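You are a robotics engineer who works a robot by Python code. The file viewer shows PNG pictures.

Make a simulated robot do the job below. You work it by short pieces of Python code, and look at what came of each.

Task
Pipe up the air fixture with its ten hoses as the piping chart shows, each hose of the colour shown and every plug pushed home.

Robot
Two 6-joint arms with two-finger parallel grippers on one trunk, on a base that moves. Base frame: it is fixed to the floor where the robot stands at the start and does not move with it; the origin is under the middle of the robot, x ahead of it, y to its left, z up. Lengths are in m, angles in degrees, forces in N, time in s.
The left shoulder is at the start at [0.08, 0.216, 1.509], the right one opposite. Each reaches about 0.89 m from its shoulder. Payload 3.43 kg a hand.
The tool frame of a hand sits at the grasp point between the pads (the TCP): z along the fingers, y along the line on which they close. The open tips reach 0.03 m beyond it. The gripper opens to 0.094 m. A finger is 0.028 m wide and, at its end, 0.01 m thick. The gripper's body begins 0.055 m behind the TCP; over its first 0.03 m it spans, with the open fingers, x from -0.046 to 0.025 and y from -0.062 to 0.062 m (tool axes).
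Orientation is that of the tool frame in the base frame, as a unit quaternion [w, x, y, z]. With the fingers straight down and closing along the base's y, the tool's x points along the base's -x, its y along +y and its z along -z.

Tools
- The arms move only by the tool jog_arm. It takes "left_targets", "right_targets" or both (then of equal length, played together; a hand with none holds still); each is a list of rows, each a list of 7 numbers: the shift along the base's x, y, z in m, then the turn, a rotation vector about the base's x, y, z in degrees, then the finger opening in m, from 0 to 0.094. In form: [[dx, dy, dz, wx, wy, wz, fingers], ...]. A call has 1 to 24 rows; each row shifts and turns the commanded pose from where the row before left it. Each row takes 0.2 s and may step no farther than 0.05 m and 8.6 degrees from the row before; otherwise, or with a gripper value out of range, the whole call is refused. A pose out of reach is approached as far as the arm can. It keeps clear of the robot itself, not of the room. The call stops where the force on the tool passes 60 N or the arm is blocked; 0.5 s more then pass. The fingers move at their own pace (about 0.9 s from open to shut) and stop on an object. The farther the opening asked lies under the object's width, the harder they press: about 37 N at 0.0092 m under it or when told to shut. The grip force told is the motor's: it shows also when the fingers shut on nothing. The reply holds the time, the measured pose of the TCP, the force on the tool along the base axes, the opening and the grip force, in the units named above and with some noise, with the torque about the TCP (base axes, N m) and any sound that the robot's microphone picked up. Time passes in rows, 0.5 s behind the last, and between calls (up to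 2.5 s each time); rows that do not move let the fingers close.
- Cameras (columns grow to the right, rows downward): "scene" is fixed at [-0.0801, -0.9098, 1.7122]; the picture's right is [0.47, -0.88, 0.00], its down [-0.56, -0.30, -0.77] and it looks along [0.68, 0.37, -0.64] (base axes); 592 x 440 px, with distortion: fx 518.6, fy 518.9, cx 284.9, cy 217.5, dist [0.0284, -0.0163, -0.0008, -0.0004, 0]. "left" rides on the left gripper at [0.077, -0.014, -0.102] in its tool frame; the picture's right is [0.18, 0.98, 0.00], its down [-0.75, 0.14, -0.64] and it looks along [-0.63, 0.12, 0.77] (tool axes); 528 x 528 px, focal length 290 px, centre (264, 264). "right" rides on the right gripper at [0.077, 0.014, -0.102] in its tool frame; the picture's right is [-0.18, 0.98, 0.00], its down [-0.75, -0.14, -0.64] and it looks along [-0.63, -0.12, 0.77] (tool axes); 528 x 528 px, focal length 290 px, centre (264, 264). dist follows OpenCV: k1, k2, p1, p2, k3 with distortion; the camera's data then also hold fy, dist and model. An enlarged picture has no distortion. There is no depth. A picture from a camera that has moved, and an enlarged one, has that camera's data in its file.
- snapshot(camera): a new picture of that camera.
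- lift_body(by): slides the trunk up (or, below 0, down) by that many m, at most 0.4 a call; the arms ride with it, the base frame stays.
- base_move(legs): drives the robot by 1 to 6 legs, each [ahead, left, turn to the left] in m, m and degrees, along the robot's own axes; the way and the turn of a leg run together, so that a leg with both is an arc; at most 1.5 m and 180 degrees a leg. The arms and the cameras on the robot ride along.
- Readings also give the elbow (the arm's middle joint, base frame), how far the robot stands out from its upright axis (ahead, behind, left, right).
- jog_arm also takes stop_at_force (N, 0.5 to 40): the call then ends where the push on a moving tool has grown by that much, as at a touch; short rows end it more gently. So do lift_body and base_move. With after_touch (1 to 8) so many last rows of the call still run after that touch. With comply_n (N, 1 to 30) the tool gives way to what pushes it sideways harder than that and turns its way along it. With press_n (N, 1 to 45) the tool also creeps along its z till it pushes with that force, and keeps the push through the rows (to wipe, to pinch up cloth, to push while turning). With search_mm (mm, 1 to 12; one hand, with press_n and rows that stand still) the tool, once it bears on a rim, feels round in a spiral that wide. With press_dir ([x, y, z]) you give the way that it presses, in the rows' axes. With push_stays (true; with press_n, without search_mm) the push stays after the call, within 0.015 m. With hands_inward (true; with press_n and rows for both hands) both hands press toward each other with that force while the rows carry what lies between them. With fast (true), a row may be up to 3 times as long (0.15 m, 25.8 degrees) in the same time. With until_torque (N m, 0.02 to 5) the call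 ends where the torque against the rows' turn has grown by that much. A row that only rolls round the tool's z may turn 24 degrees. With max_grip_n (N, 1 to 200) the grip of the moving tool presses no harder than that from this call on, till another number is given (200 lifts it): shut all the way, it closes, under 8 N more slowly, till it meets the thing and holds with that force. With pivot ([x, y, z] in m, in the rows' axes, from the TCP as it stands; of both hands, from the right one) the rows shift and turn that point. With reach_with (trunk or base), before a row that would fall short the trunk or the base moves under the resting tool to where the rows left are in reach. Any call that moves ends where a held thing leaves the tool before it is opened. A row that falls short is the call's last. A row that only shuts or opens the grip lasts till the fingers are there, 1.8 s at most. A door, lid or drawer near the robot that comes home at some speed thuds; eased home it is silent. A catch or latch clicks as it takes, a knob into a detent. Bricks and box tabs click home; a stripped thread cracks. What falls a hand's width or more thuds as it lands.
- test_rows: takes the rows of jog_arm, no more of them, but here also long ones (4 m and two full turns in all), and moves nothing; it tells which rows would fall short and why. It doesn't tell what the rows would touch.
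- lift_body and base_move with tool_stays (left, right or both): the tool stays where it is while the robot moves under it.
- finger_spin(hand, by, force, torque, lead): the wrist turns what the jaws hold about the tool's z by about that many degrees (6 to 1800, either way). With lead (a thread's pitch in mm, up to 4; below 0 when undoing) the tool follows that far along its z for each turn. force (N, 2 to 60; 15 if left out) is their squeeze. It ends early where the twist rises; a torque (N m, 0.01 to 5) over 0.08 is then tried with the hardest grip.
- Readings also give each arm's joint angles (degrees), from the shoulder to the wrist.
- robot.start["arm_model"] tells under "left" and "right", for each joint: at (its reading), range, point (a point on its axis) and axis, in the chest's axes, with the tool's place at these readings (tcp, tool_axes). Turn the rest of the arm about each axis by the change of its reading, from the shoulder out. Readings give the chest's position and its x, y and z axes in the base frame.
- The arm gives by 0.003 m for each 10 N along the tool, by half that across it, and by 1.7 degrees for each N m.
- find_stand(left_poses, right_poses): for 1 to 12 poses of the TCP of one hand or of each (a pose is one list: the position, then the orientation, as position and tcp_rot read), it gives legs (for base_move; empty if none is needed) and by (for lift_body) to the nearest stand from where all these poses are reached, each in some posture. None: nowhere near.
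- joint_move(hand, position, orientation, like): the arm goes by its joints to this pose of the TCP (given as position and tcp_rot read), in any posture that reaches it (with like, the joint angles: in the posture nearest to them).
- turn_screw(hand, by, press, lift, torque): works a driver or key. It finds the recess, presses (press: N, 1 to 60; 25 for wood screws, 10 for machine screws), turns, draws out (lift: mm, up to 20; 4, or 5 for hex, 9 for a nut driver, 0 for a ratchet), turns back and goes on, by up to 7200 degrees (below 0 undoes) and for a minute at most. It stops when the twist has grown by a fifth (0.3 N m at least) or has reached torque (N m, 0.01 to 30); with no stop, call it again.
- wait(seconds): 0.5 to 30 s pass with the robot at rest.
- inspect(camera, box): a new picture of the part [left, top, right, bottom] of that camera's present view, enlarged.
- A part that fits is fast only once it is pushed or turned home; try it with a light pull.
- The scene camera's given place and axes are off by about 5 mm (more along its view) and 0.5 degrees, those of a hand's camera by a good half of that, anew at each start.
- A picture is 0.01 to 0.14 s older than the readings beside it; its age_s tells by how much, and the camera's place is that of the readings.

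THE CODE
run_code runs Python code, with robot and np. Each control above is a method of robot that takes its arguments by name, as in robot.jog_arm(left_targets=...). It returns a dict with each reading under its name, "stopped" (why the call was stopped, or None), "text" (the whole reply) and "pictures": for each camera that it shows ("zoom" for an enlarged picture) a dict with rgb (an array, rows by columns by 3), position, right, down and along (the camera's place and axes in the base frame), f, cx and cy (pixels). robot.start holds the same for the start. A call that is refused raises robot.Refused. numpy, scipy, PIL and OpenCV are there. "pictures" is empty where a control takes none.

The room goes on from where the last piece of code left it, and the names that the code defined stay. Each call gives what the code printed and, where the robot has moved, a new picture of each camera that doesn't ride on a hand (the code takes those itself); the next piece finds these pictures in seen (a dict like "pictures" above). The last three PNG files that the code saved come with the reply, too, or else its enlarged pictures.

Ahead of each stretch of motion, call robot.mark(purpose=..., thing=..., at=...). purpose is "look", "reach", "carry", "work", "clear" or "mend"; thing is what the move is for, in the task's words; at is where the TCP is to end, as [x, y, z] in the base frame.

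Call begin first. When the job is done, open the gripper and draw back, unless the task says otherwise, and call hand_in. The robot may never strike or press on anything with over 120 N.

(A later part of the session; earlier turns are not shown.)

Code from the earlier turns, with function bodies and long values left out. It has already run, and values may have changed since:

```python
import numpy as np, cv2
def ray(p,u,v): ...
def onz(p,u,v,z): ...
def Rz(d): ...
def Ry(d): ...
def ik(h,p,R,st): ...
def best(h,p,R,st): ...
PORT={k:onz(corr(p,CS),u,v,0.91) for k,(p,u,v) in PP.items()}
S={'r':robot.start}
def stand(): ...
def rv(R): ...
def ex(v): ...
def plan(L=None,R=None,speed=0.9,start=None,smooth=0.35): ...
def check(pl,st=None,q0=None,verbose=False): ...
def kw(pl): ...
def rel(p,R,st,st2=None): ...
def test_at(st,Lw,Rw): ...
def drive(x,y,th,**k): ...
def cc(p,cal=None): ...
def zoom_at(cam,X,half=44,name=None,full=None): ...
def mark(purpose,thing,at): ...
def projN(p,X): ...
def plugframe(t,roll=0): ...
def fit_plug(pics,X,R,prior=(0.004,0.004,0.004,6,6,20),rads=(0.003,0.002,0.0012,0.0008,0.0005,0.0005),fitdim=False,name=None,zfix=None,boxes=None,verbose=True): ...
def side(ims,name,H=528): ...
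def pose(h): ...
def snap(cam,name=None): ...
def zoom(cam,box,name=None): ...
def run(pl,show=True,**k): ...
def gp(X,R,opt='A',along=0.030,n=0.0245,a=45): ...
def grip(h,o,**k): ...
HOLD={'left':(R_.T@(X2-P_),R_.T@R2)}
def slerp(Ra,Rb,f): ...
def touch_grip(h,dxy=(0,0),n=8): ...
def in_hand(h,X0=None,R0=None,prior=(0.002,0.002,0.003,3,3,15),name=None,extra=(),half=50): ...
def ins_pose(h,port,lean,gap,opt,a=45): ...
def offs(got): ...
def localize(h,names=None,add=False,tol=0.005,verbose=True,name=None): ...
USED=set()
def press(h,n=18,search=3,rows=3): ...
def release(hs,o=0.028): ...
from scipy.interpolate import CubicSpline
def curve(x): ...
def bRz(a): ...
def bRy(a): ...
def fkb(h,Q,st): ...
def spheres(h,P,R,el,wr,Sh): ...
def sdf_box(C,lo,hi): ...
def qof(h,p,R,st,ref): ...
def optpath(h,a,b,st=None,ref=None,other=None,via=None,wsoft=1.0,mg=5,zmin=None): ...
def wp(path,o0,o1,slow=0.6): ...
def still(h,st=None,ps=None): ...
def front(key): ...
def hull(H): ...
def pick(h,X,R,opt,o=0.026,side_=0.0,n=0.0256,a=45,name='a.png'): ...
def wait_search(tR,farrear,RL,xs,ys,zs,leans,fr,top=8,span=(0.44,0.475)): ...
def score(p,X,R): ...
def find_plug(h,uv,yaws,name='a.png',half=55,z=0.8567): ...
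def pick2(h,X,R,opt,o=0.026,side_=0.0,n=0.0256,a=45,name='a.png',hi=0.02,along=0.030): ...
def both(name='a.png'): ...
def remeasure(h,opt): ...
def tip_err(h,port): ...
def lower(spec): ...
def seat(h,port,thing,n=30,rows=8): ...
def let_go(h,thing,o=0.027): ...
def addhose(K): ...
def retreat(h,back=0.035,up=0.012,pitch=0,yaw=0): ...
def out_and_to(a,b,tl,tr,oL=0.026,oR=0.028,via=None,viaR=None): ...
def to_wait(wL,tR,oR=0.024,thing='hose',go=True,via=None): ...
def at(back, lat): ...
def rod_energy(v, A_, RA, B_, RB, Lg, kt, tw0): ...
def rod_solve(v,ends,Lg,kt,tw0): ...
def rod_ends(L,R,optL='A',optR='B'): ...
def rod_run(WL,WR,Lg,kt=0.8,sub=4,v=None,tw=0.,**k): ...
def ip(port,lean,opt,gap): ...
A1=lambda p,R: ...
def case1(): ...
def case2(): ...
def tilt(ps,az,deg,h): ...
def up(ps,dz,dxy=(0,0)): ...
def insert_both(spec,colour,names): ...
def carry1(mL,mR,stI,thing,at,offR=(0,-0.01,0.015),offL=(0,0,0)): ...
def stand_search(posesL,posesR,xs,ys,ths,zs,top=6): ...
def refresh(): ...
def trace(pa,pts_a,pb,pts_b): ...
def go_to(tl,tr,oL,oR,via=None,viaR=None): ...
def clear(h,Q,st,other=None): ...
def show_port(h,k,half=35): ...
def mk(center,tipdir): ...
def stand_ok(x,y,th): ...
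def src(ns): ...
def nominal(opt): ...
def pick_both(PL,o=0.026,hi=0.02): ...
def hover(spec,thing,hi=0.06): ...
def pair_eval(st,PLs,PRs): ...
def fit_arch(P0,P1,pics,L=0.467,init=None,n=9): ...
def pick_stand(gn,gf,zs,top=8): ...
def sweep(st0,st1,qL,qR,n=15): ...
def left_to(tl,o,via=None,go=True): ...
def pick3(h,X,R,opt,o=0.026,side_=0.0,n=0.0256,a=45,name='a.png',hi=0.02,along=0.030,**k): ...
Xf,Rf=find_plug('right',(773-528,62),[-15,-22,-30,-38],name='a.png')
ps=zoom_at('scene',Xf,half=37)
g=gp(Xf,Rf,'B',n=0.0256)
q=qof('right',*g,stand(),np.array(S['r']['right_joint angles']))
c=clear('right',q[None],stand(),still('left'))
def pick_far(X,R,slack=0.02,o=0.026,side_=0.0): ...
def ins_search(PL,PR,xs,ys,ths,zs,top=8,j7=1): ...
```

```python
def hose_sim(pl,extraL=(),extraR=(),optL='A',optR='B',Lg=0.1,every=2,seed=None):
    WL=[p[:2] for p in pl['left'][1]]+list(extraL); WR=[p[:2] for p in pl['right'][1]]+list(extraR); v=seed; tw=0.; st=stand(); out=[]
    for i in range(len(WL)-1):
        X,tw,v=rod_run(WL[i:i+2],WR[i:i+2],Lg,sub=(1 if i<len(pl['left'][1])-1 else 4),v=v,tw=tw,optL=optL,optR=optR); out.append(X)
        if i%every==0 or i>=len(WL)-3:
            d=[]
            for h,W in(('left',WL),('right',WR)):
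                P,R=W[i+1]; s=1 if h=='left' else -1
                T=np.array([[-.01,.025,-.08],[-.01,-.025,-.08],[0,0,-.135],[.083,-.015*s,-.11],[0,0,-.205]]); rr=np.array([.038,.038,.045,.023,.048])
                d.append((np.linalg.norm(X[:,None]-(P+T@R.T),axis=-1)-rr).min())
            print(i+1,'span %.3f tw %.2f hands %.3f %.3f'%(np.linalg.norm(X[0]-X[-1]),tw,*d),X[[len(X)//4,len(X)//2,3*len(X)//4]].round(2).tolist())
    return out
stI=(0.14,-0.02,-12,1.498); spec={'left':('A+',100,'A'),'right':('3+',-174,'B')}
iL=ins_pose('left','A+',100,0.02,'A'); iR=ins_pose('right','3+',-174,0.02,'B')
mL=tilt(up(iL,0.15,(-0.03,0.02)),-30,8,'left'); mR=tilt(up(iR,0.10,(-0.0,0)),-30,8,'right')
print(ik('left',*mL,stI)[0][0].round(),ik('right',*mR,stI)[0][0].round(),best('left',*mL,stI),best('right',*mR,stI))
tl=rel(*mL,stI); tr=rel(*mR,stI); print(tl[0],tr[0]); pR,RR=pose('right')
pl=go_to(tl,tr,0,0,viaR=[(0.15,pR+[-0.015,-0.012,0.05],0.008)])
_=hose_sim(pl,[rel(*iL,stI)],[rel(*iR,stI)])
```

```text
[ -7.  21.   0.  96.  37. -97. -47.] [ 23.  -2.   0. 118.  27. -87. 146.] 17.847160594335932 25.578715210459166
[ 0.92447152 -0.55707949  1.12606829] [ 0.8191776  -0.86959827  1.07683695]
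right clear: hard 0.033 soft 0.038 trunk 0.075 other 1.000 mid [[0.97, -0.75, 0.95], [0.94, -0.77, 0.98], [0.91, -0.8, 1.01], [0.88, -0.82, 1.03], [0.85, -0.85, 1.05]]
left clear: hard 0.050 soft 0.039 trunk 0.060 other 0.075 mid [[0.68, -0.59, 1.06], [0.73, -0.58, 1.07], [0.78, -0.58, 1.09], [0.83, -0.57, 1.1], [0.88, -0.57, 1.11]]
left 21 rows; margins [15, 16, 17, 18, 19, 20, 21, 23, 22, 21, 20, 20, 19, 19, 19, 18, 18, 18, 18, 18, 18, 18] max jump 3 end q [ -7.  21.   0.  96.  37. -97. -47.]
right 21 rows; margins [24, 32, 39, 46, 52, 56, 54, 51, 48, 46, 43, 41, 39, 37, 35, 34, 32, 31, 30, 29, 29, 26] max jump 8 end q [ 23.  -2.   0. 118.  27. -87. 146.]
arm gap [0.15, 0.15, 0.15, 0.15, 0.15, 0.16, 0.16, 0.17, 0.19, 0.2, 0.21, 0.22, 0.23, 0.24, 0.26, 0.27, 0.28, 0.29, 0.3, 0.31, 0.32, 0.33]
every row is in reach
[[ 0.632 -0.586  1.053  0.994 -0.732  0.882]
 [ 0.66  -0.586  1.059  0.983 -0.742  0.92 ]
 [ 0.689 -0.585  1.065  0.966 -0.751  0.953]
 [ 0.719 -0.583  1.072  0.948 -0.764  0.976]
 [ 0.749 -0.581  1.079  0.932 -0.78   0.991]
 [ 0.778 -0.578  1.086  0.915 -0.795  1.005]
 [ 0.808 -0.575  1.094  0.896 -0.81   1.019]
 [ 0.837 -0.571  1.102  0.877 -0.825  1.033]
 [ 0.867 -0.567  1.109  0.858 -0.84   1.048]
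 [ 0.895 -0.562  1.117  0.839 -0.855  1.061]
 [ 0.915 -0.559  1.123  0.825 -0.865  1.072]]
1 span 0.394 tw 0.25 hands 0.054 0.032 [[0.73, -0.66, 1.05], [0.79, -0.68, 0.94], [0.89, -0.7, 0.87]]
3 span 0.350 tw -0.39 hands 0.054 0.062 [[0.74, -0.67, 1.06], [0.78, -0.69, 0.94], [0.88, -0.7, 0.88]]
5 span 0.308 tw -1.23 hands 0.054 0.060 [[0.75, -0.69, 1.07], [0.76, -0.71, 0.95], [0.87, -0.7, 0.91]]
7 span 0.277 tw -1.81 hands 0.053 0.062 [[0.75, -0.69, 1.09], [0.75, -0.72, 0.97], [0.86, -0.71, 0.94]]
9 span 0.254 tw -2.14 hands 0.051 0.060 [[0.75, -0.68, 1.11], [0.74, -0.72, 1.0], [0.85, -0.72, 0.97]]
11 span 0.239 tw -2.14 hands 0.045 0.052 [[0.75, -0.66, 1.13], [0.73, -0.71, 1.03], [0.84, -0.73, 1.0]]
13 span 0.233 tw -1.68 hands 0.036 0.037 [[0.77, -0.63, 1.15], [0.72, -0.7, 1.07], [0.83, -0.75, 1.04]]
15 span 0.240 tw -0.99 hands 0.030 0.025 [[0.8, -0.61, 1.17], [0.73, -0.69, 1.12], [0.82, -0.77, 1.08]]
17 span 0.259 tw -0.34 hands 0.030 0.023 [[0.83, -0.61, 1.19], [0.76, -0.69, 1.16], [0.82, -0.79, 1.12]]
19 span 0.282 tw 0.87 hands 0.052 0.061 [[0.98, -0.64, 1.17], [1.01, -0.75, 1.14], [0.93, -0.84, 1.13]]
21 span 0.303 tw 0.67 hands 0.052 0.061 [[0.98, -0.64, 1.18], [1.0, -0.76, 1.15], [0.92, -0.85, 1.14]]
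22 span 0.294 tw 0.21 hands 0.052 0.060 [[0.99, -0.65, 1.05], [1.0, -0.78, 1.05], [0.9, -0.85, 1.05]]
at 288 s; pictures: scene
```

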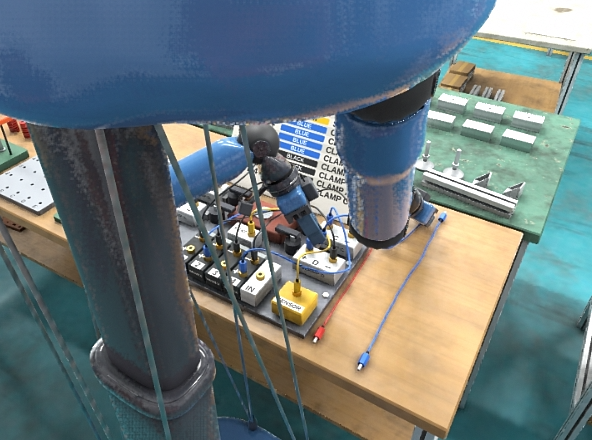

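```python
RB0=gp(np.zeros(3),plugframe([1,0,0]),'B',n=0.0256)[1]
def from_rear(h,rear,R): return np.array(rear)-R@(HOLD[h][0]-0.0355*HOLD[h][1][:,2]),R
def rear_of(h,ps): return ps[0]+ps[1]@(HOLD[h][0]-0.0355*HOLD[h][1][:,2])
def RBp(az,e,tau):
    R=Rz(az-180)@Ry(e)@RB0; t=Rz(az-180)@Ry(e)@np.array([1.,0,0]); return ex(-t*np.radians(tau))@R
def spl_path(keys,n=16):
    t=np.array([k[0] for k in keys]); P=CubicSpline(t,np.array([k[1][0] for k in keys]),bc_type='natural')
    from scipy.spatial.transform import RotationSpline,Rotation as _R
    Rs=RotationSpline(t,_R.from_matrix(np.array([k[1][1] for k in keys]))); ts=np.linspace(0,1,n+1); return [(P(u),Rs(u).as_matrix()) for u in ts]
def path_clear(PL,PR,st=None):
    st=st or stand(); Q={}
    for h,P in(('left',PL),('right',PR)):
        q=np.array(S['r'][h+'_joint angles']); Q[h]=[]
        for p in P: q=qof(h,*p,st,q); Q[h].append(q)
    cr=clear('right',np.array(Q['right']),st); cl=clear('left',np.array(Q['left']),st,cr[-1])
    print('hard L %.3f R %.3f soft L %.3f R %.3f trunk %.3f %.3f other %.3f'%(cl[2][2:].min(),cr[2][2:].min(),cl[3].min(),cr[3].min(),cl[4].min(),cr[4].min(),cl[5].min()))
pL,RL=pose('left'); pR,RR=pose('right'); print(rear_of('left',(pL,RL)),rear_of('right',(pR,RR)),rear_of('left',tl),rear_of('right',tr), np.degrees(np.linalg.norm(rv(RBp(162,0,0)@RR.T))),[(tau,round(np.degrees(np.linalg.norm(rv(RBp(75,90,tau)@tr[1].T))))) for tau in(-80,-70,-60,-50,-40)])
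PR=spl_path([(0,(pR,RR)),(0.33,from_rear('right',(0.985,-0.775,0.965),RBp(150,36,-10))),(0.68,from_rear('right',(0.93,-0.865,1.05),RBp(115,70,-32))),(1,tr)])
PL=spl_path([(0,(pL,RL)),(0.33,from_rear('left',(0.675,-0.605,1.07),slerp(RL,tl[1],0.15))),(0.68,from_rear('left',(0.80,-0.585,1.11),slerp(RL,tl[1],0.6))),(1,tl)])
path_clear(PL,PR); pl=plan(L=wp(PL,0,0),R=wp(PR,0,0)); check(pl); print(robot.test_rows(**{k:v[:24] for k,v in kw(pl).items()})['text'])
_=hose_sim(pl,[rel(*iL,stI)],[rel(*iR,stI)])
```

```text
[ 0.64617982 -0.60875474  1.05101245] [ 0.98852632 -0.72996953  0.85760264] [ 0.9325828  -0.58204596  1.12968891] [ 0.84352506 -0.86445432  1.07964603] 0.3726809034085652 [(-80, 20), (-70, 11), (-60, 8), (-50, 14), (-40, 23)]
hard L 0.014 R 0.037 soft L 0.047 R 0.038 trunk 0.060 0.075 other 0.082
left 24 rows; margins [15, 15, 15, 15, 15, 15, 16, 16, 17, 19, 18, 17, 16, 16, 16, 15, 15, 16, 16, 16, 16, 17, 17, 17, 18] max jump 3 end q [ -7.  21.   0.  96.  37. -97. -47.]
right 24 rows; margins [24, 30, 33, 34, 34, 34, 30, 26, 22, 19, 17, 15, 14, 14, 14, 15, 16, 17, 19, 21, 22, 24, 25, 27, 26] max jump 14 end q [ 23.  -2.   0. 118.  27. -87. 146.]
arm gap [0.15, 0.17, 0.19, 0.2, 0.22, 0.24, 0.25, 0.27, 0.28, 0.3, 0.31, 0.33, 0.34, 0.35, 0.35, 0.35, 0.34, 0.34, 0.34, 0.33, 0.33, 0.33, 0.33, 0.33, 0.33]
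every row is in reach
1 span 0.407 tw 0.30 hands 0.054 0.036 [[0.72, -0.65, 1.05], [0.79, -0.68, 0.94], [0.89, -0.71, 0.88]]
3 span 0.393 tw -0.02 hands 0.054 0.065 [[0.72, -0.67, 1.07], [0.78, -0.7, 0.96], [0.89, -0.72, 0.92]]
5 span 0.373 tw -0.44 hands 0.054 0.064 [[0.72, -0.68, 1.08], [0.77, -0.73, 0.98], [0.89, -0.75, 0.96]]
7 span 0.353 tw -0.57 hands 0.053 0.063 [[0.72, -0.68, 1.11], [0.76, -0.76, 1.02], [0.88, -0.78, 1.0]]
9 span 0.337 tw -0.44 hands 0.051 0.059 [[0.73, -0.68, 1.13], [0.75, -0.77, 1.06], [0.87, -0.81, 1.04]]
11 span 0.326 tw -0.24 hands 0.050 0.055 [[0.75, -0.66, 1.16], [0.75, -0.77, 1.1], [0.86, -0.82, 1.08]]
13 span 0.317 tw -0.06 hands 0.047 0.050 [[0.77, -0.65, 1.17], [0.76, -0.76, 1.13], [0.86, -0.83, 1.1]]
15 span 0.308 tw 0.08 hands 0.044 0.045 [[0.8, -0.64, 1.19], [0.77, -0.75, 1.16], [0.85, -0.84, 1.13]]
17 span 0.301 tw 0.21 hands 0.043 0.042 [[0.83, -0.63, 1.2], [0.78, -0.74, 1.19], [0.85, -0.84, 1.14]]
19 span 0.297 tw 0.86 hands 0.051 0.061 [[0.96, -0.63, 1.17], [1.01, -0.73, 1.14], [0.95, -0.84, 1.13]]
21 span 0.297 tw 0.79 hands 0.052 0.061 [[0.97, -0.63, 1.18], [1.01, -0.75, 1.14], [0.94, -0.84, 1.13]]
23 span 0.300 tw 0.71 hands 0.052 0.061 [[0.98, -0.64, 1.18], [1.01, -0.76, 1.15], [0.92, -0.85, 1.14]]
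24 span 0.303 tw 0.67 hands 0.052 0.061 [[0.98, -0.64, 1.18], [1.0, -0.76, 1.15], [0.92, -0.85, 1.14]]
25 span 0.294 tw 0.21 hands 0.052 0.060 [[0.99, -0.65, 1.05], [1.0, -0.78, 1.05], [0.9, -0.85, 1.05]]
at 288 s; pictures: scene
```

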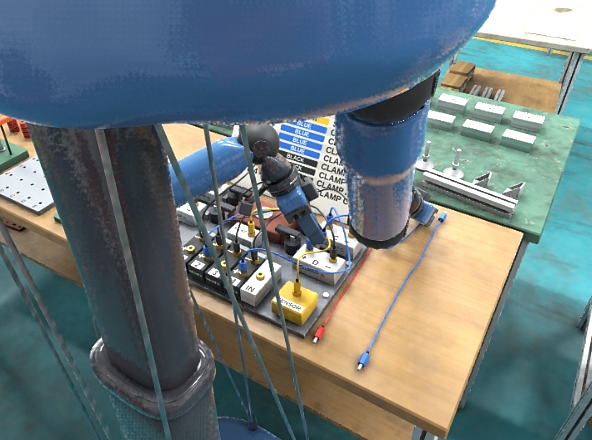

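```python
mL=tilt(up(iL,0.15,(-0.06,0.02)),-30,8,'left'); mR=tilt(up(iR,0.11,(-0.01,0)),-30,8,'right'); tl=rel(*mL,stI); tr=rel(*mR,stI)
PR=spl_path([(0,(pR,RR)),(0.33,from_rear('right',(0.985,-0.775,0.965),RBp(135,36,-10))),(0.68,from_rear('right',(0.925,-0.865,1.055),RBp(88,66,-40))),(1,tr)])
PL=spl_path([(0,(pL,RL)),(0.33,from_rear('left',(0.675,-0.605,1.07),tilt((pL,slerp(RL,tl[1],0.2)),40,14,'left')[1])),(0.68,from_rear('left',(0.785,-0.585,1.11),tilt((pL,slerp(RL,tl[1],0.6)),30,14,'left')[1])),(1,tl)])
path_clear(PL,PR); pl=plan(L=wp(PL,0,0),R=wp(PR,0,0)); check(pl); print(robot.test_rows(**{k:v[:24] for k,v in kw(pl).items()})['text'])
_=hose_sim(pl,[rel(*iL,stI)],[rel(*iR,stI)])
print(sweep(stand(),stI,ik('left',*mL,stI)[0][0],ik('right',*mR,stI)[0][0]),test_at(stI,[mL,iL,up(iL,-0.032)],[(rel(*PR[8],stand(),stI)),mR,iR,up(iR,-0.032)][1:]))
```

```text
hard L 0.044 R 0.037 soft L 0.047 R 0.038 trunk 0.059 0.072 other 0.082
left 22 rows; margins [15, 15, 16, 17, 17, 18, 19, 20, 20, 19, 17, 16, 15, 14, 13, 12, 12, 12, 12, 13, 14, 16, 17] max jump 4 end q [ -8.  16.   0. 102.  37. -98. -45.]
right 22 rows; margins [24, 29, 31, 32, 33, 34, 36, 32, 30, 28, 26, 26, 25, 25, 26, 26, 26, 26, 26, 25, 25, 25, 26] max jump 11 end q [ 24.  -3.   0. 121.  27. -89. 146.]
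arm gap [0.15, 0.17, 0.18, 0.2, 0.21, 0.22, 0.23, 0.24, 0.25, 0.26, 0.27, 0.27, 0.28, 0.3, 0.31, 0.32, 0.34, 0.34, 0.33, 0.33, 0.32, 0.32, 0.32]
every row is in reach
1 span 0.409 tw 0.46 hands 0.054 0.033 [[0.73, -0.65, 1.05], [0.79, -0.67, 0.94], [0.89, -0.7, 0.87]]
3 span 0.397 tw 0.80 hands 0.052 0.065 [[0.74, -0.64, 1.06], [0.8, -0.66, 0.95], [0.9, -0.7, 0.9]]
5 span 0.382 tw 1.64 hands 0.050 0.065 [[0.76, -0.61, 1.07], [0.83, -0.62, 0.96], [0.92, -0.69, 0.94]]
7 span 0.366 tw 1.89 hands 0.046 0.065 [[0.78, -0.59, 1.08], [0.86, -0.6, 0.99], [0.94, -0.69, 0.98]]
9 span 0.352 tw 1.96 hands 0.045 0.065 [[0.8, -0.58, 1.09], [0.89, -0.6, 1.01], [0.95, -0.71, 1.01]]
11 span 0.340 tw 1.98 hands 0.045 0.064 [[0.82, -0.58, 1.1], [0.92, -0.61, 1.03], [0.96, -0.73, 1.03]]
13 span 0.331 tw 1.94 hands 0.046 0.064 [[0.84, -0.59, 1.11], [0.94, -0.63, 1.05], [0.97, -0.75, 1.06]]
15 span 0.322 tw 1.85 hands 0.047 0.064 [[0.87, -0.59, 1.13], [0.96, -0.65, 1.07], [0.97, -0.78, 1.08]]
17 span 0.311 tw 1.64 hands 0.049 0.063 [[0.9, -0.6, 1.15], [0.98, -0.68, 1.1], [0.96, -0.8, 1.11]]
19 span 0.297 tw 1.26 hands 0.051 0.062 [[0.93, -0.62, 1.16], [0.99, -0.72, 1.13], [0.94, -0.83, 1.13]]
21 span 0.292 tw 0.88 hands 0.052 0.062 [[0.95, -0.64, 1.18], [0.99, -0.75, 1.15], [0.92, -0.85, 1.14]]
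22 span 0.294 tw 0.70 hands 0.052 0.062 [[0.96, -0.64, 1.18], [0.99, -0.76, 1.15], [0.91, -0.85, 1.15]]
23 span 0.294 tw 0.21 hands 0.052 0.060 [[0.99, -0.65, 1.05], [1.0, -0.78, 1.05], [0.9, -0.85, 1.05]]
[0.044 0.016 0.105 0.055] every row is in reach
at 288 s; pictures: scene
```

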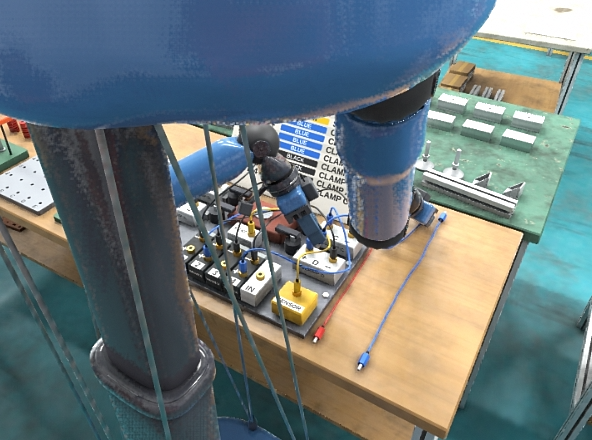

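```python
mL=tilt(up(iL,0.172,(-0.06,0.02)),-30,10,'left'); mR=tilt(up(iR,0.12,(-0.01,0)),-30,12,'right'); tl=rel(*mL,stI); tr=rel(*mR,stI)
PR=spl_path([(0,(pR,RR)),(0.33,from_rear('right',(0.985,-0.775,0.97),RBp(147,38,-10))),(0.68,from_rear('right',(0.925,-0.865,1.06),RBp(105,70,-36))),(1,tr)])
PL=spl_path([(0,(pL,RL)),(0.33,from_rear('left',(0.675,-0.605,1.075),slerp(RL,tl[1],0.2))),(0.68,from_rear('left',(0.785,-0.585,1.125),slerp(RL,tl[1],0.65))),(1,tl)])
path_clear(PL,PR); pl=plan(L=wp(PL,0,0),R=wp(PR,0,0)); check(pl); t=robot.test_rows(**{k:v[:24] for k,v in kw(pl).items()})['text']; print(t)
Xs=hose_sim(pl,[rel(*iL,stI)],[rel(*iR,stI)],every=3)
print(sweep(stand(),stI,ik('left',*mL,stI)[0][0],ik('right',*mR,stI)[0][0]))
if 'every row' in t and Xs[8][len(Xs[8])//2][1]<-0.7:
    mark('carry','blue hose',iL[0]); r=run(pl); both(); zoom('scene',[200,60,480,268],'b.png')
```

```text
hard L 0.047 R 0.039 soft L 0.047 R 0.038 trunk 0.060 0.087 other 0.082
left 24 rows; margins [15, 15, 15, 15, 14, 14, 14, 15, 15, 16, 17, 16, 15, 14, 13, 12, 12, 11, 11, 11, 11, 12, 12, 12, 12] max jump 3 end q [  -9.   19.    0.  104.   37. -103.  -41.]
right 24 rows; margins [24, 29, 32, 33, 33, 33, 32, 28, 25, 22, 20, 19, 18, 17, 17, 17, 17, 17, 17, 18, 18, 18, 19, 19, 20] max jump 13 end q [ 24.  -0.   0. 120.  27. -95. 150.]
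arm gap [0.15, 0.17, 0.18, 0.2, 0.22, 0.23, 0.24, 0.25, 0.26, 0.27, 0.29, 0.3, 0.31, 0.32, 0.33, 0.35, 0.35, 0.35, 0.34, 0.34, 0.33, 0.33, 0.33, 0.33, 0.33]
every row is in reach
1 span 0.408 tw 0.31 hands 0.054 0.035 [[0.72, -0.65, 1.05], [0.79, -0.68, 0.94], [0.89, -0.7, 0.88]]
4 span 0.387 tw -0.17 hands 0.054 0.065 [[0.72, -0.67, 1.07], [0.78, -0.71, 0.97], [0.89, -0.73, 0.93]]
7 span 0.362 tw -0.53 hands 0.053 0.063 [[0.72, -0.68, 1.11], [0.76, -0.75, 1.01], [0.88, -0.76, 0.99]]
10 span 0.342 tw -0.38 hands 0.052 0.059 [[0.72, -0.68, 1.14], [0.75, -0.77, 1.06], [0.87, -0.8, 1.05]]
13 span 0.329 tw -0.02 hands 0.049 0.050 [[0.74, -0.66, 1.17], [0.75, -0.77, 1.12], [0.86, -0.82, 1.09]]
16 span 0.316 tw 0.33 hands 0.045 0.040 [[0.78, -0.64, 1.2], [0.76, -0.76, 1.17], [0.85, -0.84, 1.13]]
19 span 0.301 tw 1.07 hands 0.051 0.062 [[0.93, -0.62, 1.19], [0.99, -0.72, 1.15], [0.94, -0.83, 1.14]]
22 span 0.295 tw 0.88 hands 0.052 0.062 [[0.95, -0.64, 1.19], [1.0, -0.75, 1.16], [0.93, -0.85, 1.15]]
24 span 0.296 tw 0.76 hands 0.052 0.062 [[0.96, -0.65, 1.2], [0.99, -0.76, 1.16], [0.91, -0.85, 1.15]]
25 span 0.294 tw 0.21 hands 0.052 0.060 [[0.99, -0.65, 1.05], [1.0, -0.78, 1.05], [0.9, -0.85, 1.05]]
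[0.047 0.036 0.115 0.062]
t 293.3 stopped None stand [ 0.351 -0.536 -5.071  1.498]
   left [0.8954, -0.5604, 1.1485] F [-0.4, 1.4, -0.9] T [0.01, -0.01, 0.01] w 0.0144 g 37.4
   right [0.812, -0.8714, 1.0984] F [-0.1, -0.3, -0.4] T [0.04, 0.02, 0.04] w 0.0142 g 37.3
  > left joints allow a turn about the tool's z of: [130.0, -210.0]
  > right joints allow a turn about the tool's z of: [20.0, -320.0]
  > stops so far: 1, the hardest at 66 N
   est left [ 0.8955 -0.5608  1.1484] err [-0.3  0.3 -0. ] [-0.04  0.25  0.15]
   est right [ 0.8117 -0.8718  1.0985] err [ 0.4 -0.1  0.6] [ 0.2   0.09 -0.09]
at 293 s; pictures: scene, a.png, b.png
```

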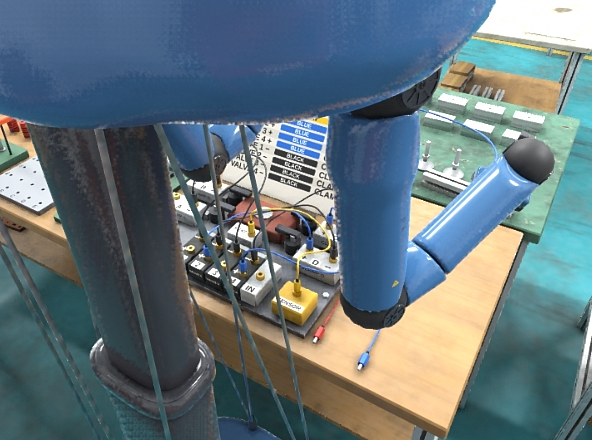

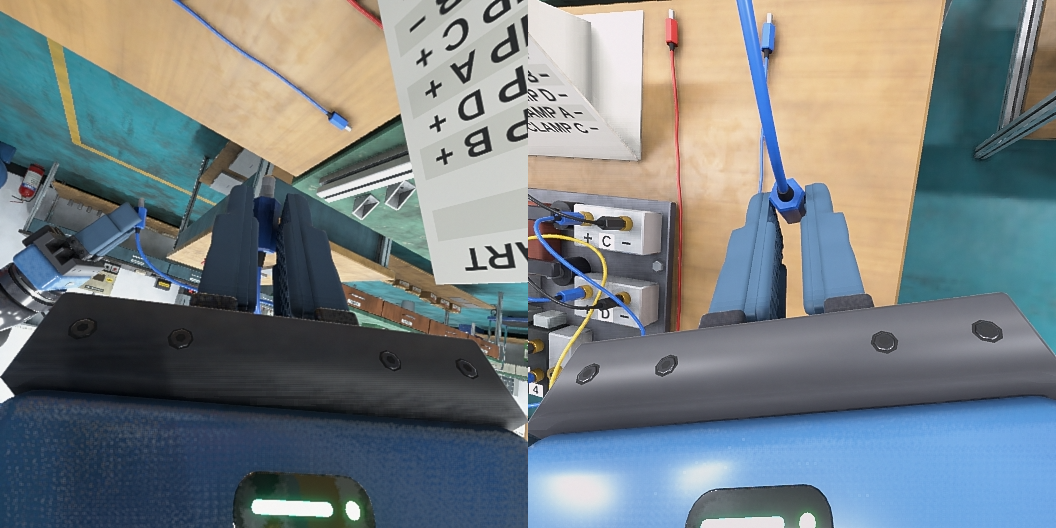

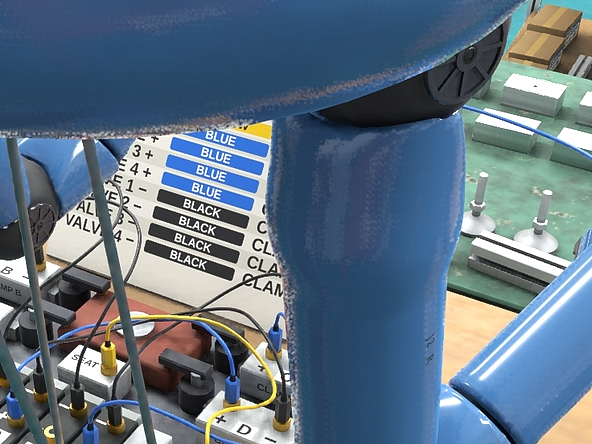

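```python
PF={}
PF['b2f']=find_plug('right',(768-528,37),[-8,-3,2],name=None,half=44); PF['redf']=find_plug('right',(672-528,34),[-5,0,5],name=None,half=44)
f=snap('right'); print('chart base corners',[onz(cc(f),u-528,v,0.851).round(3) for u,v in((641,160),(643,11))],'fixture',[onz(cc(f),u-528,v,0.868).round(3) for u,v in((671,201),(668,330))])
pa=zoom('scene',[400,90,520,179],'b.png'); fl=snap('left')
rL=rear_of('left',pose('left')); rR=rear_of('right',pose('right')); print(rL,rR)
fs=snap('scene'); print(projN(cc(fs),Xs[-2]).round())
for uv in[(420,113),(450,119),(480,133),(495,150)]:
    o_,d_=ray(cc(fs),*uv); print(uv,[(o_+d_*(z-o_[2])/d_[2]).round(3).tolist() for z in(1.1,1.15,1.2)])
```

```text
[(36.6, -2.2), (36.6, -2.2), (36.6, -2.2)]
fit [ 1.0548 -0.7729  0.8567] axis [ 0.999 -0.035 -0.025] shift(plug axes) [-0.  0. -0.] [ 0.6  0.2 -0. ] sd [0.09 0.05 0.12] [0.8 0.4 1. ] inl [(145, 0.91)] 
[(34.8, 1.2), (34.8, 1.0), (34.8, 1.3)]
fit [ 1.0716 -0.6415  0.8567] axis [ 0.999  0.03  -0.021] shift(plug axes) [ 0. -0.  0.] [0.8 0.5 0.4] sd [0.12 0.05 0.14] [0.8 0.6 1. ] inl [(140, 0.84)] 
chart base corners [array([ 0.902, -0.589,  0.851]), array([ 1.092, -0.594,  0.851])] fixture [array([ 0.845, -0.649,  0.868]), array([ 0.665, -0.645,  0.868])]
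[ 0.9037541  -0.58578673  1.15144691] [ 0.83622301 -0.86675505  1.09983649]
[[367. 123.]
 [371. 114.]
 [377. 107.]
 [386. 102.]
 [395. 100.]
 [405.  99.]
 [414. 101.]
 [423. 103.]
 [431. 107.]
 [440. 111.]
 [449. 115.]
 [457. 120.]
 [466. 125.]
 [473. 130.]
 [480. 135.]
 [486. 140.]
 [490. 145.]
 [493. 152.]
 [494. 159.]
 [494. 167.]
 [492. 177.]
 [489. 187.]
 [485. 197.]]
(420, 113) [[1.102, -0.653, 1.1], [1.005, -0.674, 1.15], [0.909, -0.695, 1.2]]
(450, 119) [[1.106, -0.726, 1.1], [1.009, -0.741, 1.15], [0.912, -0.756, 1.2]]
(480, 133) [[1.072, -0.805, 1.1], [0.978, -0.813, 1.15], [0.883, -0.822, 1.2]]
(495, 150) [[1.012, -0.85, 1.1], [0.922, -0.855, 1.15], [0.833, -0.859, 1.2]]
at 293 s; pictures: b.png
```

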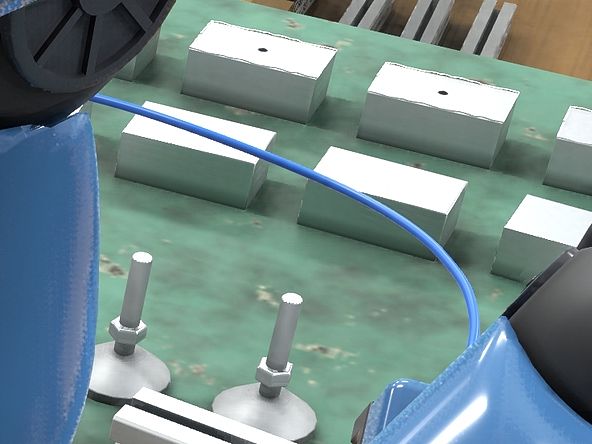

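```python
r=drive(*stI[:3]); both(); zoom('scene',[110,100,400,315],'b.png')
```

```text
t 297.4 stopped None stand [  0.143  -0.026 -12.257   1.498]
   left [0.6796, -0.1205, 1.1479] F [0.2, -0.7, -0.6] T [0.05, 0.02, 0.0] w 0.0144 g 36.7
   right [0.5567, -0.4179, 1.097] F [-0.3, -0.9, -0.1] T [-0.01, 0.03, 0.04] w 0.0142 g 36.9
  > stops so far: 1, the hardest at 66 N
at 298 s; pictures: scene, a.png, b.png
```

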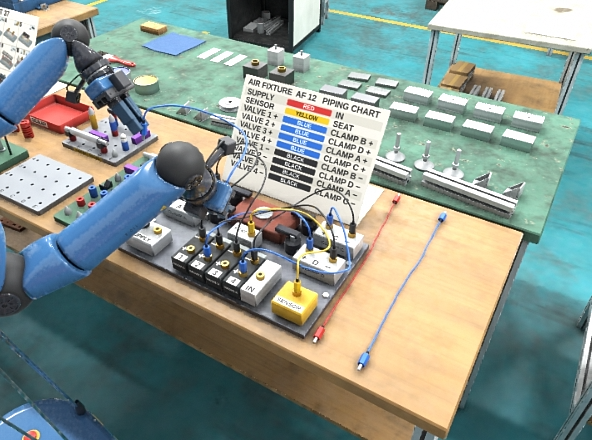

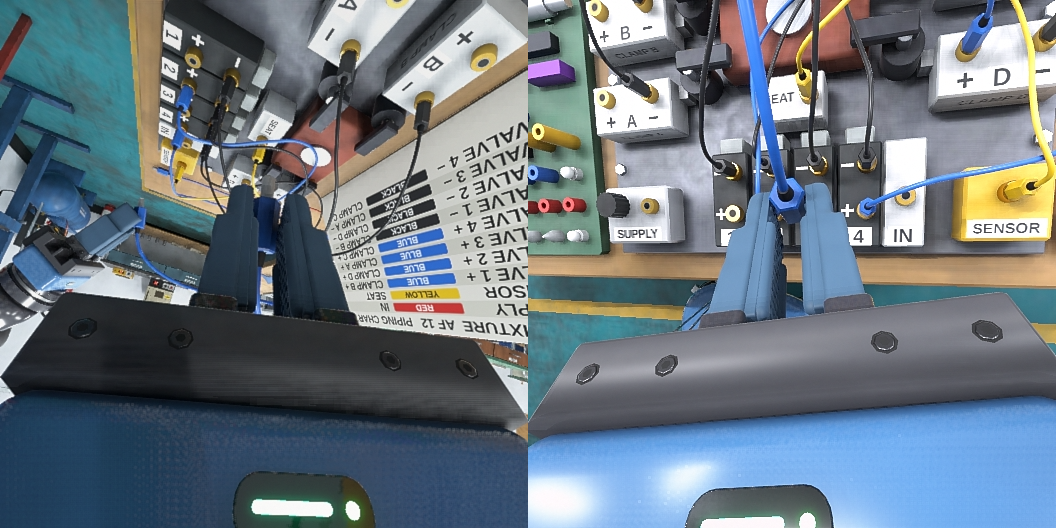

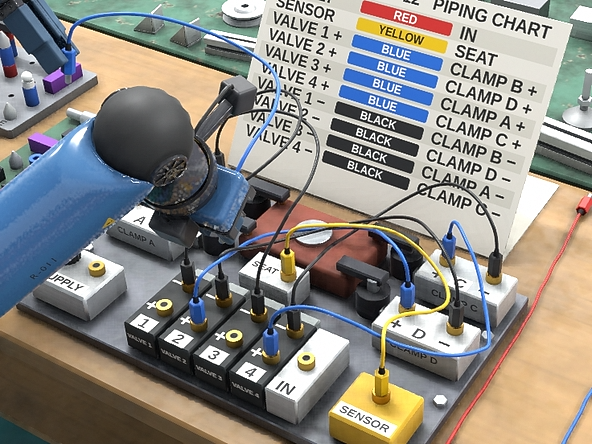

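```python
hover(spec,'blue hose',hi=0.08)
```

```text
left 7 rows; margins [12, 18, 24, 30, 36, 40, 44, 45] max jump 6 end q [ -7.  18.   0.  70.  42. -68. -70.]
right 7 rows; margins [19, 25, 28, 30, 33, 36, 38, 40] max jump 6 end q [ 22. -10.   0. 104.  31. -61. 132.]
arm gap [0.32, 0.32, 0.32, 0.32, 0.33, 0.33, 0.33, 0.33]
t 299.6 stopped None stand [  0.142  -0.027 -12.252   1.497]
   left [0.7317, -0.1269, 0.9738] F [0.1, 0.4, 0.2] T [0.03, -0.03, 0.0] w 0.0144 g 36.9
   right [0.5606, -0.406, 0.9752] F [-0.5, 0.9, -0.7] T [0.02, 0.02, 0.01] w 0.0142 g 37.1
  > left joints allow a turn about the tool's z of: [100.0, -240.0]
  > right joints allow a turn about the tool's z of: [40.0, -300.0]
  > stops so far: 1, the hardest at 66 N
   est left [ 0.7326 -0.1272  0.9736] err [-0.2  0.4 -0.5] [-0.09  0.11 -0.01]
   est right [ 0.561  -0.4055  0.975 ] err [ 0.5 -0.4  0.7] [-0.01  0.13  0.07]
localize left [-0.8  0.2 -0.1] [ 0.01  0.04 -0.05] {'SUPPLY': 0.2, 'A+': 3.2, 'B+': 0.4}
fit [ 0.7361 -0.1525  0.944 ] axis [-0.008  0.006 -1.   ] shift(plug axes) [-0.1 -0.   0. ] [ 0.5 -0.2 -0.2] sd [0.05 0.31 0.11] [0.8 0.2 0.9] inl [(121, 0.94)] 
in tool left [ 0.0029 -0.0001  0.0391] axis [ 0.717 -0.003  0.697] u [ 0.01  1.   -0.  ]
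localize right [-1.1  0.1 -0.1] [ 0.01  0.01 -0.02] {'IN': 0.2}
fit [ 0.584  -0.4031  0.945 ] axis [-0.008 -0.008 -1.   ] shift(plug axes) [ 0.1  0.1 -0. ] [-0.4  0.4 -0.9] sd [0.11 0.13 0.47] [0.3 0.2 0.8] inl [(85, 0.96)] 
in tool right [-0.0037  0.0001  0.0383] axis [-0.708  0.001  0.706] u [0.01 1.   0.01]
at 300 s; pictures: scene, c.png, a.png, b.png
```

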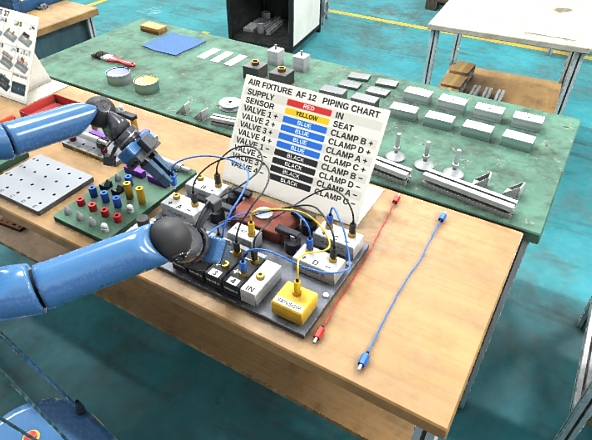

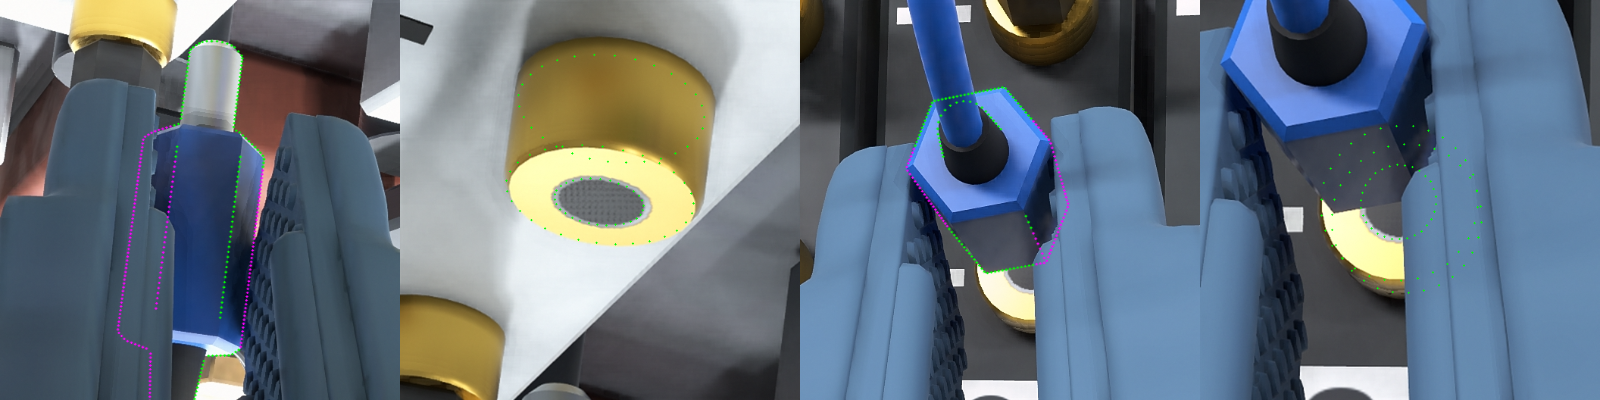

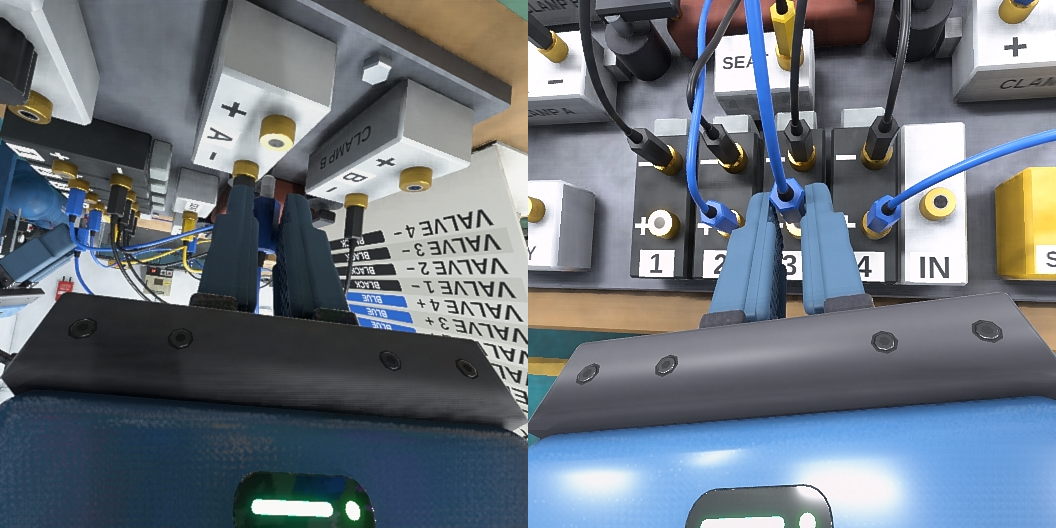

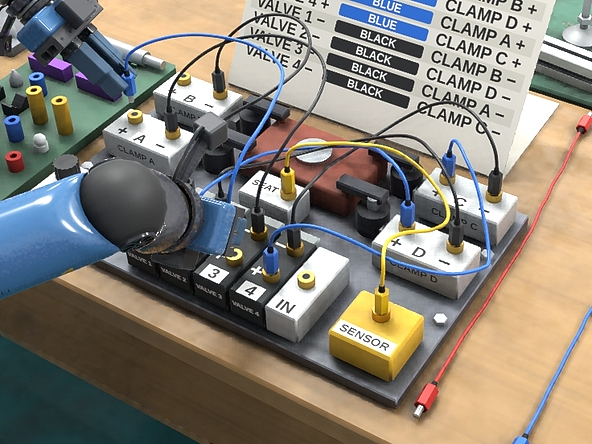

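```python
ok=insert_both(spec,'blue',{'left':'CLAMP A +','right':'VALVE 3 +'}); print(ok,USED); both(); zoom('scene',[110,120,400,335],'b.png')
```

```text
t 300.5 stopped None stand [  0.142  -0.027 -12.252   1.497]
   left [0.7344, -0.1267, 0.9572] F [-0.2, -0.3, -0.5] T [0.0, 0.0, 0.01] w 0.0144 g 36.8
   right [0.5602, -0.4046, 0.9542] F [1.1, 0.0, 0.1] T [0.0, 0.0, 0.03] w 0.0142 g 36.1
  > left joints allow a turn about the tool's z of: [100.0, -240.0]
  > right joints allow a turn about the tool's z of: [40.0, -300.0]
  > stops so far: 1, the hardest at 66 N
   est left [ 0.733  -0.1274  0.956 ] err [0.3 0.  0.2] [ 0.05 -0.07 -0.03]
   est right [ 0.5606 -0.405   0.9561] err [ 0.2  0.2 -0.1] [-0.03 -0.06 -0.1 ]
localize left [0.9 0.1 0.4] [-0.01 -0.04  0.01] {'B+': 0.3}
tip err [1.3 0.2 2.6]
t 302.8 stopped None stand [  0.136  -0.025 -12.252   1.498]
   left [0.7331, -0.1278, 0.9404] F [-2.8, 1.8, 30.0] T [-0.66, 0.03, -0.06] w 0.0145 g 37.0
   right [0.5569, -0.4048, 0.9572] F [0.1, -0.4, 0.2] T [0.01, 0.02, 0.01] w 0.0142 g 36.2
  > left joints allow a turn about the tool's z of: [90.0, -250.0]
  > heard: snap
  > stops so far: 1, the hardest at 66 N
front-port [ 1.2 -1.6 -0.6] SNAP
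t 304.1 stopped None stand [  0.143  -0.026 -12.252   1.498]
   left [0.7315, -0.1235, 0.937] F [-0.5, -0.3, 0.4] T [-0.01, 0.01, -0.01] w 0.0275 g 0.1
   right [0.5607, -0.4057, 0.9548] F [0.6, -0.9, 0.0] T [0.02, 0.02, -0.01] w 0.0142 g 37.2
  > left joints allow a turn about the tool's z of: [90.0, -240.0]
  > stops so far: 1, the hardest at 66 N
localize right [-1.   0.5 -0.1] [ 0.01  0.01 -0.01] {'IN': 0.2}
tip err [-0.  -0.4  1.4]
t 305.8 stopped None stand [  0.137  -0.023 -12.252   1.499]
   left [0.7286, -0.1219, 0.9383] F [0.1, 0.1, 0.0] T [-0.02, 0.01, -0.01] w 0.0275 g 0.1
   right [0.5599, -0.406, 0.9398] F [-2.0, 1.6, 29.5] T [0.13, -0.53, 0.1] w 0.0143 g 36.7
  > right joints allow a turn about the tool's z of: [40.0, -290.0]
  > heard: snap
  > stops so far: 1, the hardest at 66 N
front-port [ 2.   0.2 -1.1] SNAP
t 307.3 stopped None stand [  0.141  -0.025 -12.252   1.497]
   left [0.7312, -0.1245, 0.9373] F [0.7, -0.1, -1.1] T [-0.03, 0.03, -0.01] w 0.0275 g 0.0
   right [0.5569, -0.4045, 0.9369] F [0.0, 0.8, 0.7] T [0.0, 0.03, 0.01] w 0.0273 g 0.0
  > right joints allow a turn about the tool's z of: [40.0, -300.0]
  > stops so far: 1, the hardest at 66 N
True {'2+', 'C-', '2-', 'A+', '4+', 'D-', 'C+', 'SEAT', '1-', '3+', 'A-', 'D+', 'B-', 'SENSOR', '4-', '3-'}
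at 307 s; pictures: scene, a.png, b.png
```

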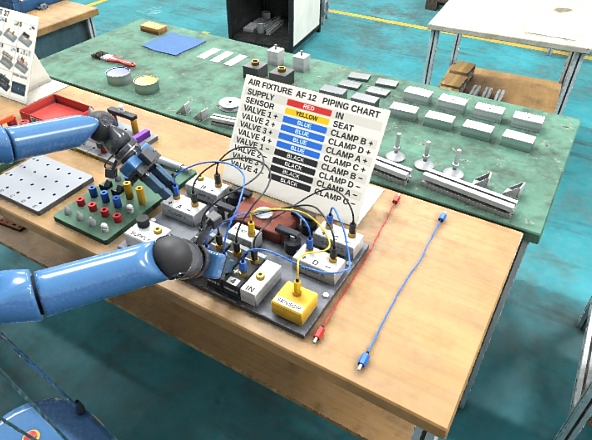

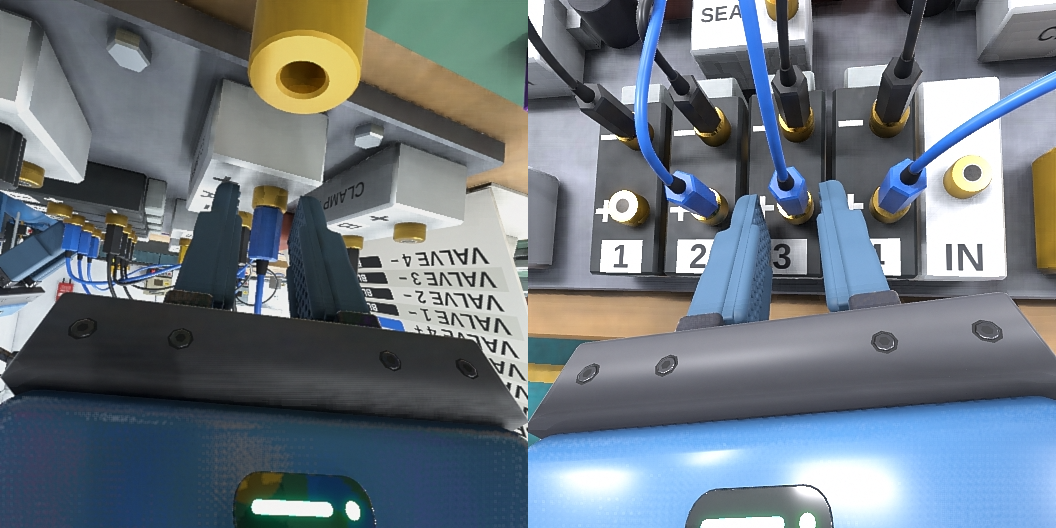

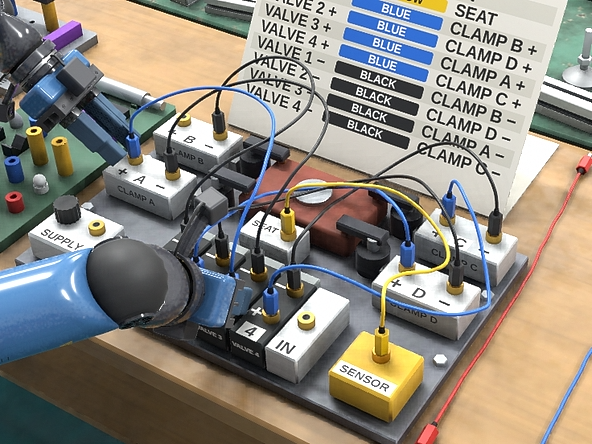

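```python
pa=zoom('scene',[110,120,400,335])
C5=fit_arch(PORT['A+'],PORT['3+'],[(pa,[(133,118),(145,98),(170,89),(210,87),(245,93),(268,110),(274,135),(266,170),(250,210),(236,250)])],init=[[0.737,-0.153,0.948],[0.745,-0.17,1.01],[0.76,-0.25,1.06],[0.72,-0.34,1.07],[0.65,-0.39,1.04],[0.595,-0.40,0.99],[0.584,-0.402,0.948]])
addhose(C5[::17]); refresh()
ps=zoom_at('scene',front('b2n')[0],half=37); X0=np.array([0.5186,-0.7525,0.8567]); Xn,Rn=fit_plug([ps],X0,plugframe([-1,0,0]),prior=(0.004,0.004,0.004,1,6,10),zfix=0.8567,name='b.png')
gn=gp(Xn,Rn,'A',n=0.0256); gf=gp(*PF['b2f'],'B',n=0.0256); gf2=gp(PF['b2f'][0]+[-0.02,0.005,0],Rz(-15)@PF['b2f'][1],'B',n=0.0256)
o=pick_stand(gn,gf,[stand()[3]])
```

```text
cost 3.6 top [ 0.737 -0.352  1.053] [[0.737, -0.153, 0.948], [0.745, -0.183, 1.005], [0.75, -0.242, 1.034], [0.75, -0.307, 1.049], [0.726, -0.368, 1.053], [0.672, -0.401, 1.038], [0.615, -0.409, 1.005], [0.585, -0.403, 0.948]]
fit [ 0.5191 -0.754   0.8567] axis [-1.     0.018 -0.   ] shift(plug axes) [ 1.5 -0.  -0.5] [ 0.  -1.  -0.1] sd [0.16 0.05 0.25] [0.8 0.6 2.6] inl [(87, 0.92)] 
12.3 [ 0.36  -0.54  -8.     1.497] [12. 16. 15.] -54
10.7 [  0.36   -0.54  -10.      1.497] [16. 16. 11.] -52
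10.6 [  0.36   -0.53  -10.      1.497] [11. 17. 11.] -53
10.6 [ 0.35  -0.55  -6.     1.497] [11. 15. 14.] -54
9.3 [ 0.35  -0.54  -8.     1.497] [ 9. 16.  9.] -53
9.3 [ 0.35  -0.55  -8.     1.497] [14. 15.  9.] -52
8.1 [ 0.36  -0.54  -6.     1.497] [ 8. 17. 19.] -55
7.2 [ 0.34  -0.55  -6.     1.497] [ 7. 15.  8.] -53
at 307 s; pictures: b.png
```

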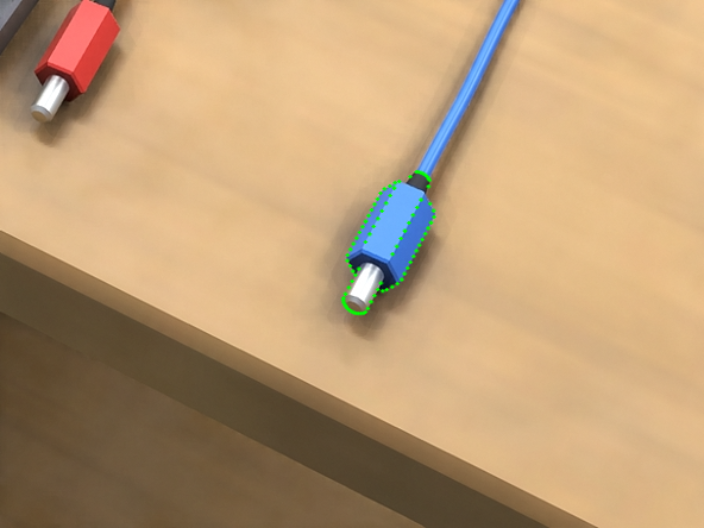

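```python
stP=(0.36,-0.545,-8,1.497)
a=retreat('left',0.045,0.012); b=retreat('right',0.045,0.015)
park=(np.array([0.84,-1.03,1.05]),Rz(-25)@gf[1])
mL=rel(np.array([0.735,-0.48,1.14]),Rz(2)@a[1],stP); mR=rel(*park,stP); print(mL[0],mR[0])
pl=out_and_to(a,b,mL,mR,oL=0.027,oR=0.027,viaR=[(0.25,(0.515,-0.43,1.06),0.01)])
print(sweep(stand(),stP,qof('left',*mL,stand(),np.array([10,-10,0,136,48,-108,-56])),qof('right',*mR,stand(),np.array([31,1,0,97,8,-54,-11]))))
```

```text
[0.52018692 0.01181981 1.1399    ] [ 0.58412271 -0.544451    1.0499    ]
right clear: hard 0.062 soft 0.017 trunk 0.025 other 1.000 mid [[0.52, -0.42, 1.04], [0.52, -0.44, 1.07], [0.53, -0.47, 1.07], [0.55, -0.49, 1.06], [0.57, -0.52, 1.06]]
left clear: hard 0.050 soft 0.012 trunk 0.040 other 0.301 mid [[0.69, -0.08, 1.01], [0.66, -0.06, 1.03], [0.63, -0.04, 1.06], [0.59, -0.02, 1.09], [0.56, -0.0, 1.11]]
left 22 rows; margins [37, 44, 43, 41, 39, 37, 35, 33, 31, 30, 28, 26, 24, 23, 21, 19, 18, 16, 14, 13, 11, 10, 9] max jump 8 end q [  10.  -14.    0.  138.   47. -106.  -58.]
right 22 rows; margins [44, 43, 38, 34, 30, 28, 26, 24, 24, 24, 25, 26, 27, 28, 30, 31, 33, 34, 36, 37, 39, 40, 41] max jump 8 end q [ 25.   1.   0. 106.   5. -63.  -6.]
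arm gap [0.33, 0.35, 0.37, 0.38, 0.38, 0.39, 0.4, 0.4, 0.41, 0.42, 0.42, 0.43, 0.43, 0.44, 0.44, 0.44, 0.44, 0.43, 0.43, 0.43, 0.42, 0.42, 0.42]
every row is in reach
[[ 0.731 -0.124  0.937  0.558 -0.404  0.938]
 [ 0.723 -0.095  0.977  0.53  -0.408  0.985]
 [ 0.705 -0.081  0.996  0.521 -0.416  1.022]
 [ 0.685 -0.07   1.012  0.516 -0.426  1.05 ]
 [ 0.664 -0.059  1.029  0.518 -0.439  1.066]
 [ 0.643 -0.048  1.045  0.525 -0.454  1.07 ]
 [ 0.621 -0.037  1.062  0.534 -0.47   1.068]
 [ 0.599 -0.026  1.079  0.544 -0.487  1.064]
 [ 0.577 -0.015  1.096  0.555 -0.504  1.06 ]
 [ 0.555 -0.004  1.114  0.566 -0.52   1.056]
 [ 0.535  0.005  1.129  0.577 -0.534  1.052]
 [ 0.52   0.012  1.14   0.584 -0.544  1.05 ]]
[0.161 0.044 0.071 0.039]
at 307 s; pictures: scene
```

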